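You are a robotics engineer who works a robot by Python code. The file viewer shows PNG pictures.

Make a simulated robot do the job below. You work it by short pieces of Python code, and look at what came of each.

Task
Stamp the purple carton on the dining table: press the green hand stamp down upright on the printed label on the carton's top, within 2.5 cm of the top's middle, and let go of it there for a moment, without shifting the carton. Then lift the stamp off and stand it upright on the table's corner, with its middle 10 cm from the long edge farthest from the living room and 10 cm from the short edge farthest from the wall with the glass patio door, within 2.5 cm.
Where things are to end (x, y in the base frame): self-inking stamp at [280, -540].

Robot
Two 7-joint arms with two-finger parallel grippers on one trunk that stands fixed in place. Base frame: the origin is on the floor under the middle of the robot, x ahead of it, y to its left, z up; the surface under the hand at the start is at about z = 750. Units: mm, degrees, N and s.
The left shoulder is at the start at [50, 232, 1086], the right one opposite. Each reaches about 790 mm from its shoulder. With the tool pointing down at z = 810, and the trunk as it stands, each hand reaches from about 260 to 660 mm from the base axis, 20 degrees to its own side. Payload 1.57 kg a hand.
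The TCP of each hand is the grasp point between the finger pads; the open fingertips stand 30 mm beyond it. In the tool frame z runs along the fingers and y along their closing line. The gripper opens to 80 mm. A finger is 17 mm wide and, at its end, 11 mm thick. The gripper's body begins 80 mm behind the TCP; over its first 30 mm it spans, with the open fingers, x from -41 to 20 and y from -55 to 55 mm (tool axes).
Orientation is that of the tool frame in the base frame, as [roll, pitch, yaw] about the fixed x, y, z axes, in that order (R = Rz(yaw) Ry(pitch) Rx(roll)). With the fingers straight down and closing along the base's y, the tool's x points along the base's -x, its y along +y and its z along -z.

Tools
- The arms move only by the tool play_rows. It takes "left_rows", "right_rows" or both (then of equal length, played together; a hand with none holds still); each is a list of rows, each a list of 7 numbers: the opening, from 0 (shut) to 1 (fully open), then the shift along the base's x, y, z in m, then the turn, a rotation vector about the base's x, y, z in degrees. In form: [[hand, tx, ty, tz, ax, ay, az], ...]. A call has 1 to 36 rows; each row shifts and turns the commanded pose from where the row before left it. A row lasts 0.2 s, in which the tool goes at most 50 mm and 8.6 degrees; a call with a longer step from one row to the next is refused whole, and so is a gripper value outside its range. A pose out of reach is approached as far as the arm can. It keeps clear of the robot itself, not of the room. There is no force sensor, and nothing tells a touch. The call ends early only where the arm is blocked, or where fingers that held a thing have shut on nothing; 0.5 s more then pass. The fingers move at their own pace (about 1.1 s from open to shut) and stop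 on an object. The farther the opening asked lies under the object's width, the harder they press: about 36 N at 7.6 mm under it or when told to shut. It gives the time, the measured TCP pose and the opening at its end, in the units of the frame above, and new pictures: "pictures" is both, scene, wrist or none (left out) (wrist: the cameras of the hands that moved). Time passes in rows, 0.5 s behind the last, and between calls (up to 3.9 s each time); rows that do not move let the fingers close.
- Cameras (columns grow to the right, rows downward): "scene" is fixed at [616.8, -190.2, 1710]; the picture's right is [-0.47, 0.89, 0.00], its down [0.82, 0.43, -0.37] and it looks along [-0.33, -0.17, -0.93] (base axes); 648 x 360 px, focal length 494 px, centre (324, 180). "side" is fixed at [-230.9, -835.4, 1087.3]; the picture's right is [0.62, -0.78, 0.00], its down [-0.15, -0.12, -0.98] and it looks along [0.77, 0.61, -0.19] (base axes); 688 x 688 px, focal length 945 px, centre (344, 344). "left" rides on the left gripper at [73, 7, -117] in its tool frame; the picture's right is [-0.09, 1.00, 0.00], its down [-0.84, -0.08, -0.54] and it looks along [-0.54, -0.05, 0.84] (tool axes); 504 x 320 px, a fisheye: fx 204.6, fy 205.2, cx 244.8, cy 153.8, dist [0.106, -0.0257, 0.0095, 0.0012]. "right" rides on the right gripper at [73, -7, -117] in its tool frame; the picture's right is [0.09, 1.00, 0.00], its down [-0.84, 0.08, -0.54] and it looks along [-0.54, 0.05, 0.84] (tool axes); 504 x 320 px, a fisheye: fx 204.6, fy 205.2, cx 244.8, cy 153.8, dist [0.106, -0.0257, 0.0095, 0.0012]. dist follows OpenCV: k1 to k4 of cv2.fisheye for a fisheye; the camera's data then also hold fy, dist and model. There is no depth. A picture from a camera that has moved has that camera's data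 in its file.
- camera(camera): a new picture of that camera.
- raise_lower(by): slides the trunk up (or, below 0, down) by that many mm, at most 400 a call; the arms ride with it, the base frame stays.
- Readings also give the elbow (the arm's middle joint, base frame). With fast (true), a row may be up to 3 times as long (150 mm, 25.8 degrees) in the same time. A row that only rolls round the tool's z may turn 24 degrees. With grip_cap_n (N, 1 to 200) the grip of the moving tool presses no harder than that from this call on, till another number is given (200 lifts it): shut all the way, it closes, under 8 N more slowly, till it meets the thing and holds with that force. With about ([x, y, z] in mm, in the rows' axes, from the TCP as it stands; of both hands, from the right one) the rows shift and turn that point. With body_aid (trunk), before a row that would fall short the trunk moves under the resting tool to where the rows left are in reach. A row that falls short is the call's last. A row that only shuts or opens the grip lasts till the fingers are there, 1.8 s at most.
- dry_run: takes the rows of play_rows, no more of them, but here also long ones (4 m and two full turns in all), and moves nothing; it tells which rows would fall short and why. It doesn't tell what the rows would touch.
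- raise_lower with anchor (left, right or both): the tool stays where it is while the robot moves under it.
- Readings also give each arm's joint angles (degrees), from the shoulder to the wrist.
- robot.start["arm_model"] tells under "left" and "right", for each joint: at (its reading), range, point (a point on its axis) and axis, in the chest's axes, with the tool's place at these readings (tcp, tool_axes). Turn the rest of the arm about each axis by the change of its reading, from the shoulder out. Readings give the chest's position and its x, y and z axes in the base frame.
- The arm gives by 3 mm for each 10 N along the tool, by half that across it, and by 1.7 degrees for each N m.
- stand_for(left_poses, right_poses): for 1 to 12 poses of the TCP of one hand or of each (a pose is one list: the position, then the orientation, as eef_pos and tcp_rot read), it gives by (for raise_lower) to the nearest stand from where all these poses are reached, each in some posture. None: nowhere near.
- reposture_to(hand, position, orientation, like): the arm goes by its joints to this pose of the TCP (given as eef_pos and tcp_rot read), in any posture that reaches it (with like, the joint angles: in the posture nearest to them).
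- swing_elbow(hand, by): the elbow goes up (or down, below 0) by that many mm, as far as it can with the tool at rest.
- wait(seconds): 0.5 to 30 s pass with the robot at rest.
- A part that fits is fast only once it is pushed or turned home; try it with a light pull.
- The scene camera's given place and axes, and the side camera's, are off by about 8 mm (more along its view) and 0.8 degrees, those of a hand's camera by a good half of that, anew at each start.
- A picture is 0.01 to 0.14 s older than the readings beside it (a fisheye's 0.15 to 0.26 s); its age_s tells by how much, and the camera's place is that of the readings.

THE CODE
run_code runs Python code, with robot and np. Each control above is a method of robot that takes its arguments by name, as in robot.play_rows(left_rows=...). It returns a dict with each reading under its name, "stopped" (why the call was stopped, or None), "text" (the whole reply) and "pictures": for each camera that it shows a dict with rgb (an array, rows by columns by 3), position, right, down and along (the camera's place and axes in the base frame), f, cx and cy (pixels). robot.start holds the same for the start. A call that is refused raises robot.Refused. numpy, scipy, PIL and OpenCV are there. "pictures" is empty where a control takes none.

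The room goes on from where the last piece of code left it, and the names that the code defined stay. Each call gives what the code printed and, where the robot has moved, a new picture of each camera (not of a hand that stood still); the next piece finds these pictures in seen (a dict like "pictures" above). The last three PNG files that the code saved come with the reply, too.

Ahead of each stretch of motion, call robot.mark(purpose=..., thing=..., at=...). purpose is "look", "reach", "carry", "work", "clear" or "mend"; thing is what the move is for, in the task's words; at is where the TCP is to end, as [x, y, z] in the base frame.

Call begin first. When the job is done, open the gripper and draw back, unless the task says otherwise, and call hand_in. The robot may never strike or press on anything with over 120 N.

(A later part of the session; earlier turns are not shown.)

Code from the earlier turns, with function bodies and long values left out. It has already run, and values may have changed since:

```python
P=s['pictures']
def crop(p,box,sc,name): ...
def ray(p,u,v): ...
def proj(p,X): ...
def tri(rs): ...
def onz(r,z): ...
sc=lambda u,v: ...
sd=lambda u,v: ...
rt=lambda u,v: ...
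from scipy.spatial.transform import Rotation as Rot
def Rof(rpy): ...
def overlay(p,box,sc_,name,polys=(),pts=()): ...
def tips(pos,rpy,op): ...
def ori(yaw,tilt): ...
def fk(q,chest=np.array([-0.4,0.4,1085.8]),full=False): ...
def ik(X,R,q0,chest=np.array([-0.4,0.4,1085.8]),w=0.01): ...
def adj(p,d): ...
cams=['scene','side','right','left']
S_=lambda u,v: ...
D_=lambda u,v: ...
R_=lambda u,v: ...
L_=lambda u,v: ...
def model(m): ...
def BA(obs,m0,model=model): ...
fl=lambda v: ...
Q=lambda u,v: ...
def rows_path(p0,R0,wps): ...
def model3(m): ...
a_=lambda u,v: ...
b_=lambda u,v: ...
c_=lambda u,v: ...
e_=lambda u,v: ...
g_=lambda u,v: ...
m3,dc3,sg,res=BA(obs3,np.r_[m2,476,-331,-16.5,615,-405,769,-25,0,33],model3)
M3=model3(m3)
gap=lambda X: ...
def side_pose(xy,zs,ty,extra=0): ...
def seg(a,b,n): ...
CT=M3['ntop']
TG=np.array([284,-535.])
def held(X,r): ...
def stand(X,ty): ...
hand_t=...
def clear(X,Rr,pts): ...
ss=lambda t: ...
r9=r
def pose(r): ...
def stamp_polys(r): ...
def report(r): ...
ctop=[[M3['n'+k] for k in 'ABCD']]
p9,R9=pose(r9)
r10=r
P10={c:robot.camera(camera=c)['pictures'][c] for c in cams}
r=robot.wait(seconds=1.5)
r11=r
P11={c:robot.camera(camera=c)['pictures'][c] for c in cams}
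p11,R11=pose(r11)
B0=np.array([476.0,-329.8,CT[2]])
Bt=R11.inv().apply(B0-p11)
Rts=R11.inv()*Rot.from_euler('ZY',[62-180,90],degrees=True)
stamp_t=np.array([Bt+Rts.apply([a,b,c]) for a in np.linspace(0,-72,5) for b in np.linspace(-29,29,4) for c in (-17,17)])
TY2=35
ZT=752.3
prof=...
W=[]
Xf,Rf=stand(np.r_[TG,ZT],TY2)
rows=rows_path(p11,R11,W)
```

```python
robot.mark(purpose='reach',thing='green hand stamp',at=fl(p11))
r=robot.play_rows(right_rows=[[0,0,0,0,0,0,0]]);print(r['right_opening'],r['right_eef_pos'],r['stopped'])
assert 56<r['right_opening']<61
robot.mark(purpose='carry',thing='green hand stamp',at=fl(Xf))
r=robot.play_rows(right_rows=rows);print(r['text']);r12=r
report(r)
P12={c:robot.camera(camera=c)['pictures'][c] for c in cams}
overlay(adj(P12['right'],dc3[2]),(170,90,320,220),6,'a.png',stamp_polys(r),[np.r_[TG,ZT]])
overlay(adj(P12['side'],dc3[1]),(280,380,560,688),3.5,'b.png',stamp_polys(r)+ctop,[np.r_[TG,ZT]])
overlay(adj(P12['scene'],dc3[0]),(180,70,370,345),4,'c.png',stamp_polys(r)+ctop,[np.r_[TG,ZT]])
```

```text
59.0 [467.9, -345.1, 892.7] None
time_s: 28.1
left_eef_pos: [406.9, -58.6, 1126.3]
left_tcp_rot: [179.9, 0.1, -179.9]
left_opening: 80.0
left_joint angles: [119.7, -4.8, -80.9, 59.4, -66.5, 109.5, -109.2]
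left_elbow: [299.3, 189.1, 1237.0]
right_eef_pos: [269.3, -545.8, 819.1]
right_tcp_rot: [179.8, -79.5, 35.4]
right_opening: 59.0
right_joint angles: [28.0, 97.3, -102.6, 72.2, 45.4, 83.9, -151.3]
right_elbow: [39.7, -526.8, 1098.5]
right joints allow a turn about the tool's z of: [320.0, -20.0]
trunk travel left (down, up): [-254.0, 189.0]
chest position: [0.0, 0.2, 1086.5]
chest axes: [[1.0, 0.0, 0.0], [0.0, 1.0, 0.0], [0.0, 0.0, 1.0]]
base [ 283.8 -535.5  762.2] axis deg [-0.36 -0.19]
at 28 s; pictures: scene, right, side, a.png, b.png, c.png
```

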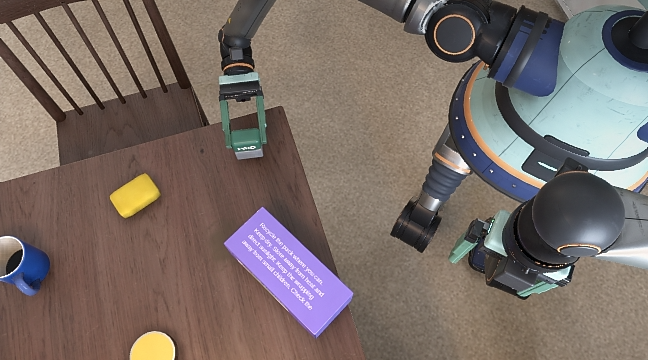

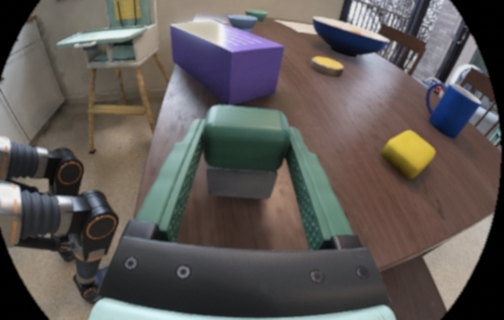

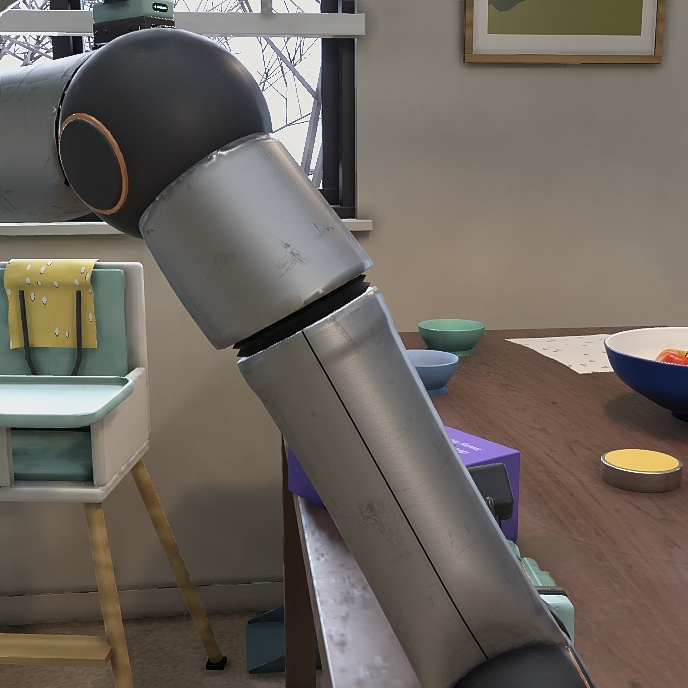

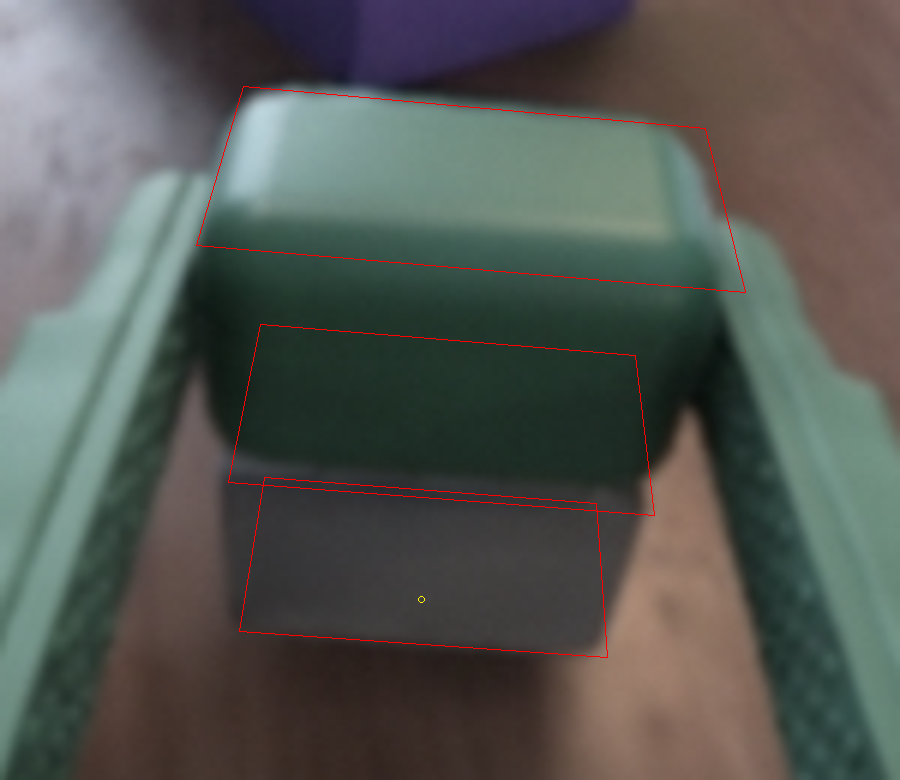

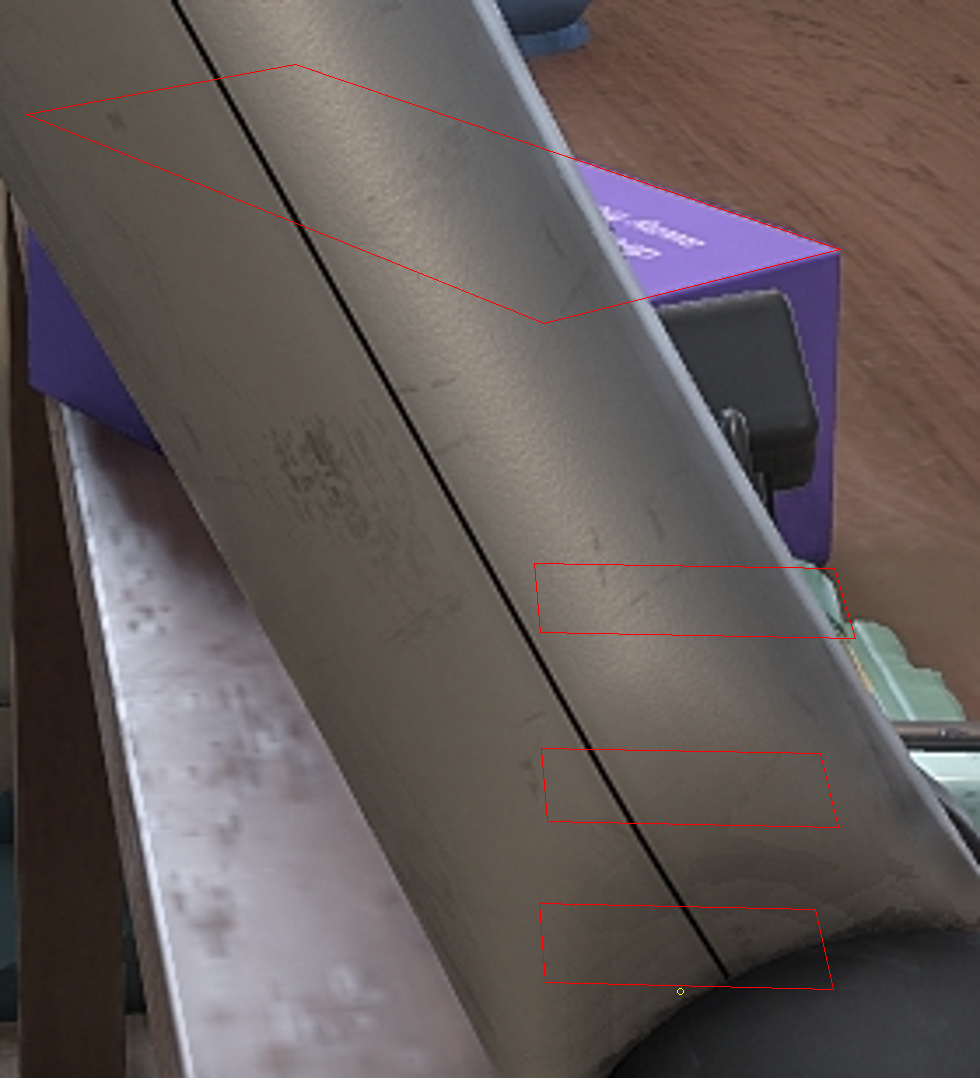

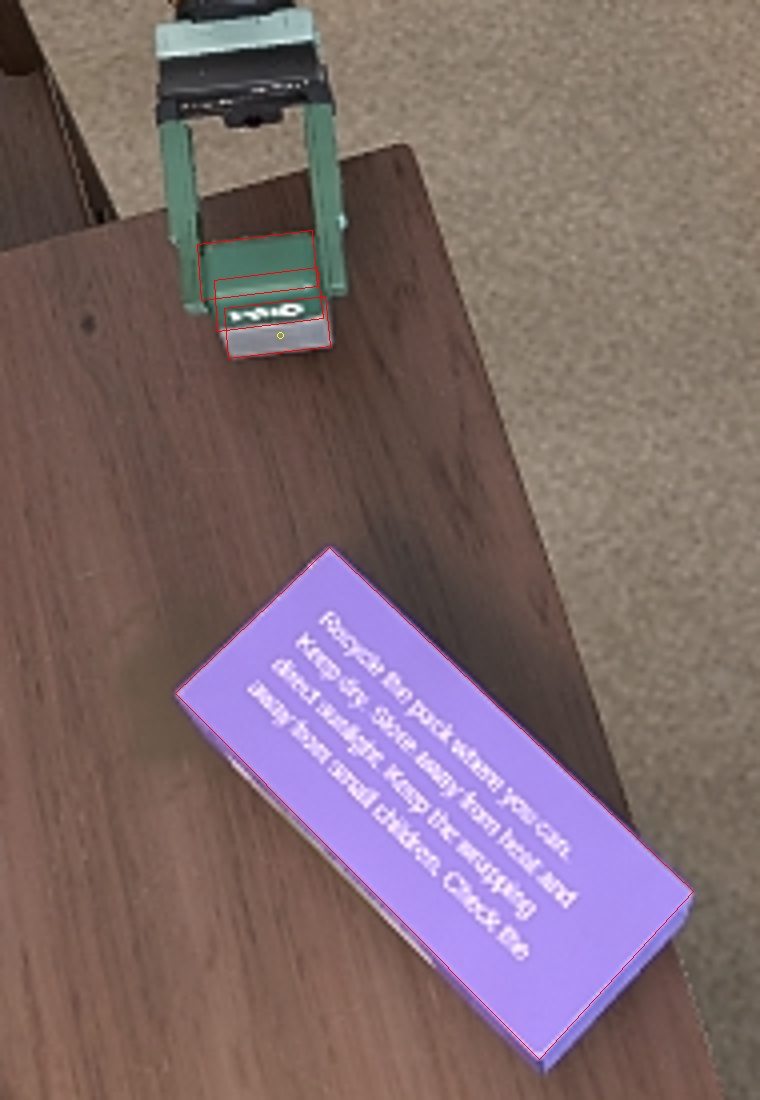

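```python
r=robot.play_rows(right_rows=[[0,0,0,-h/1000,0,0,0] for h in (4,3.5,2.3,1.2)]);print(r['text']);r13=r
report(r)
```

```text
time_s: 29.0
left_eef_pos: [406.9, -58.7, 1126.3]
left_tcp_rot: [179.9, 0.1, -179.9]
left_opening: 80.0
left_joint angles: [119.7, -4.9, -80.9, 59.4, -66.5, 109.5, -109.2]
left_elbow: [301.2, 188.2, 1234.4]
right_eef_pos: [269.5, -545.2, 809.8]
right_tcp_rot: [180.0, -79.5, 35.3]
right_opening: 59.0
right_joint angles: [27.6, 95.3, -103.4, 70.2, 46.4, 84.6, -152.0]
right_elbow: [39.3, -526.7, 1090.5]
right joints allow a turn about the tool's z of: [320.0, -20.0]
trunk travel left (down, up): [-254.0, 189.0]
chest position: [0.0, 0.1, 1086.5]
chest axes: [[1.0, 0.0, 0.0], [0.0, 1.0, 0.0001], [0.0, -0.0001, 1.0]]
base [ 284.  -534.9  752.9] axis deg [-0.34 -0.22]
at 29 s; pictures: scene, right, side
```

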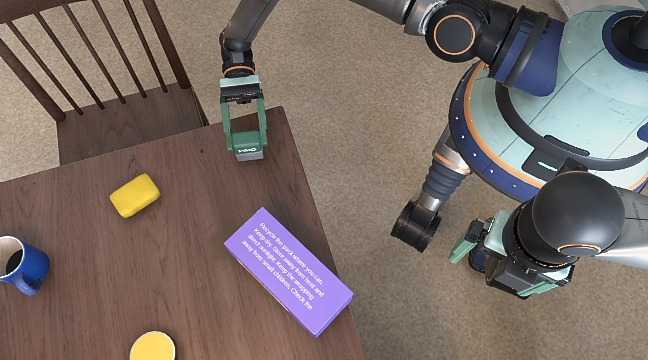

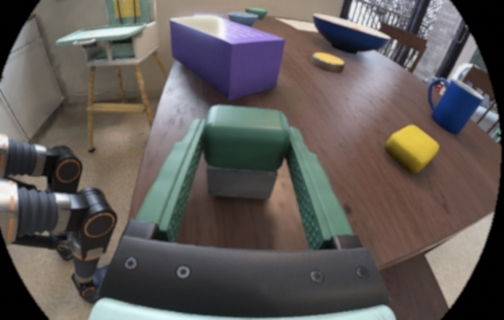

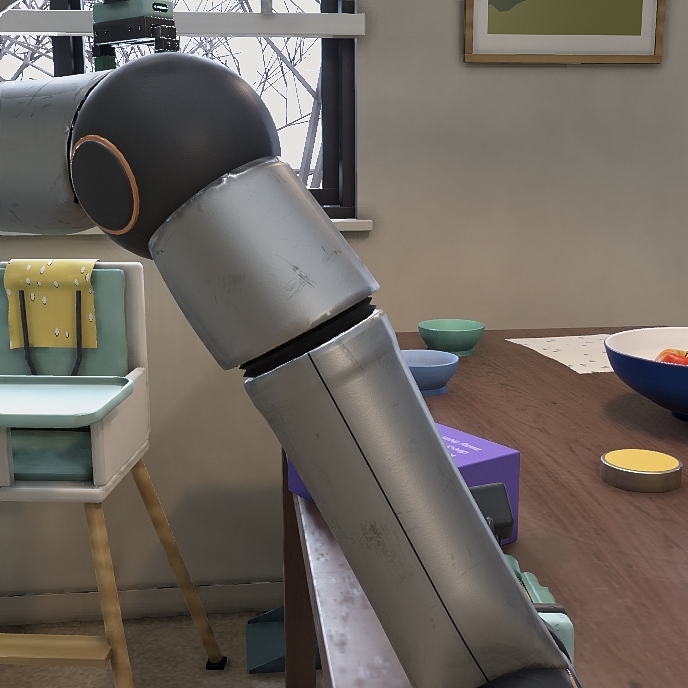

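```python
p13,R13=pose(r13);zb=R13.apply([0,0,1])
W=[(p13-b*zb+[0,0,h],R13,1) for b,h in [(5,6),(15,22),(28,50),(40,85),(47,115),(50,130)]]
rows=[[1,0,0,0,0,0,0]]+rows_path(p13,R13,W)
robot.mark(purpose='clear',thing='green hand stamp',at=fl(W[-1][0]))
r=robot.play_rows(right_rows=rows);print(r['text']);r14=r
P14={c:robot.camera(camera=c)['pictures'][c] for c in cams}
overlay(adj(P14['scene'],dc3[0]),(195,90,310,190),9,'a.png',stamp_polys(r13),[[280,-540,ZT]])
overlay(adj(P14['scene'],dc3[0]),(210,195,360,345),6,'b.png',[[M3[k] for k in 'ABCD']])
ps=adj(P['scene'],dc3[0])
e=[onz(ray(ps,*S_(*q)),ZT)[:2] for q in [(0,299),(676,119),(745,150),(1058,1118)]]
for a,b in (e[:2],e[2:]):
    d=(b-a)/np.linalg.norm(b-a);v=np.array([284,-535])-a;print('edge distance',abs(d[0]*v[1]-d[1]*v[0]))
```

```text
time_s: 31.3
left_eef_pos: [406.8, -58.7, 1126.3]
left_tcp_rot: [179.9, 0.1, -179.9]
left_opening: 80.0
left_joint angles: [119.7, -4.9, -80.8, 59.3, -66.5, 109.6, -109.2]
left_elbow: [301.2, 188.2, 1234.4]
right_eef_pos: [229.7, -574.6, 950.2]
right_tcp_rot: [-179.6, -79.3, 34.6]
right_opening: 80.1
right_joint angles: [29.7, 117.7, -97.4, 79.3, 39.1, 89.5, -138.4]
right_elbow: [-12.2, -500.9, 1187.3]
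right joints allow a turn about the tool's z of: [320.0, -100.0]
trunk travel left (down, up): [-254.0, 189.0]
chest position: [0.0, 0.2, 1086.0]
chest axes: [[1.0, 0.0, 0.0], [0.0, 1.0, 0.0], [0.0, 0.0, 1.0]]
edge distance 93.79599917983188
edge distance 98.70240293814908
at 31 s; pictures: scene, right, side, a.png, b.png
```

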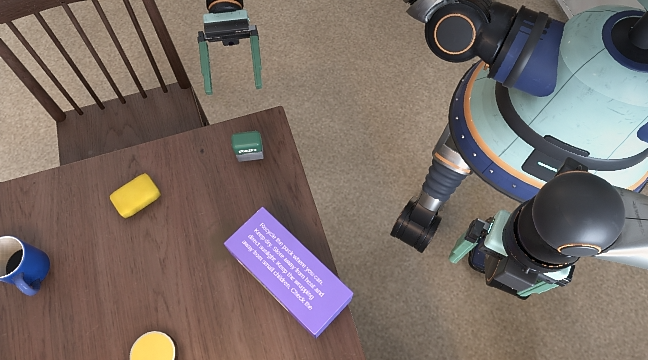

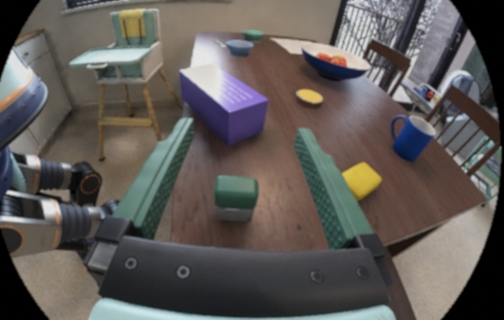

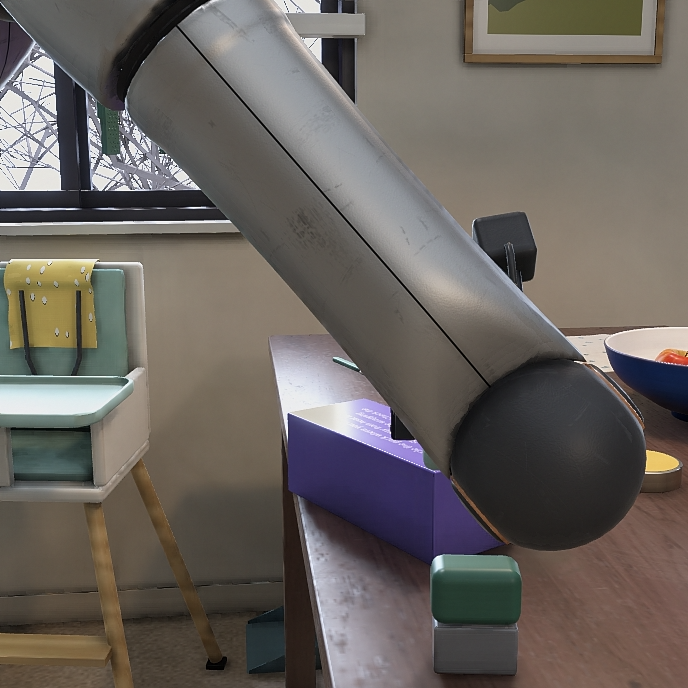

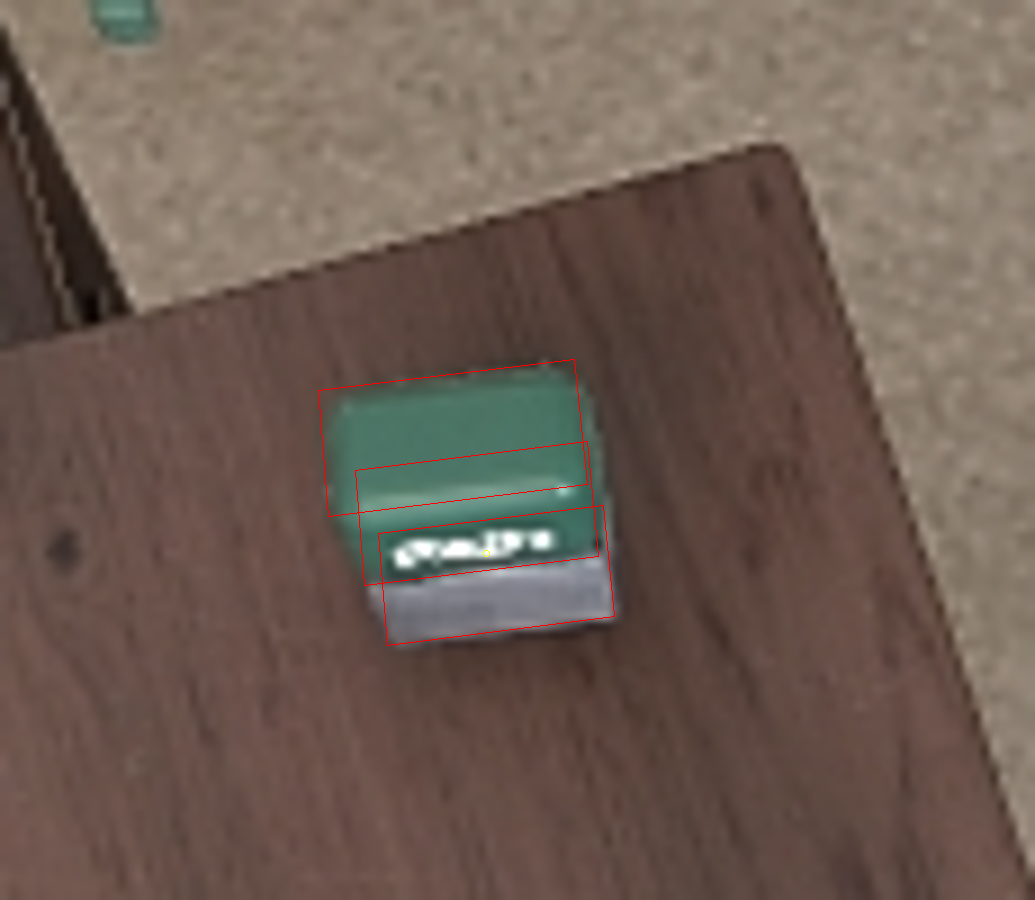

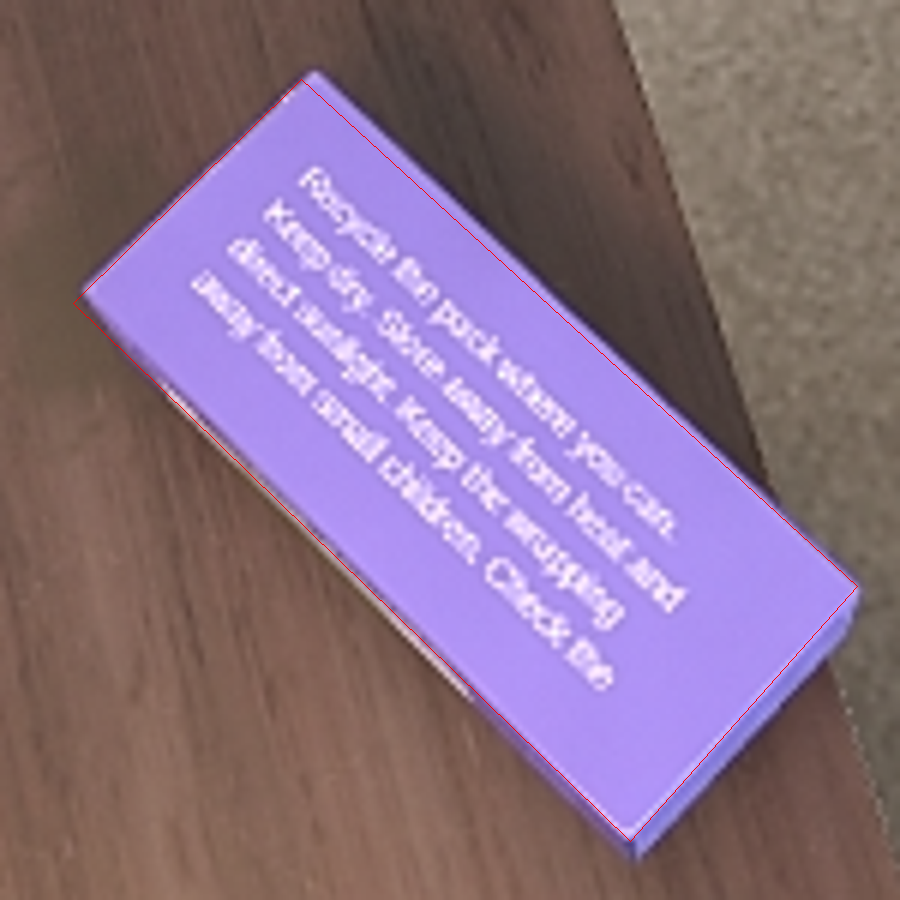

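Request:
hand_in()

```text
Handed in.
```

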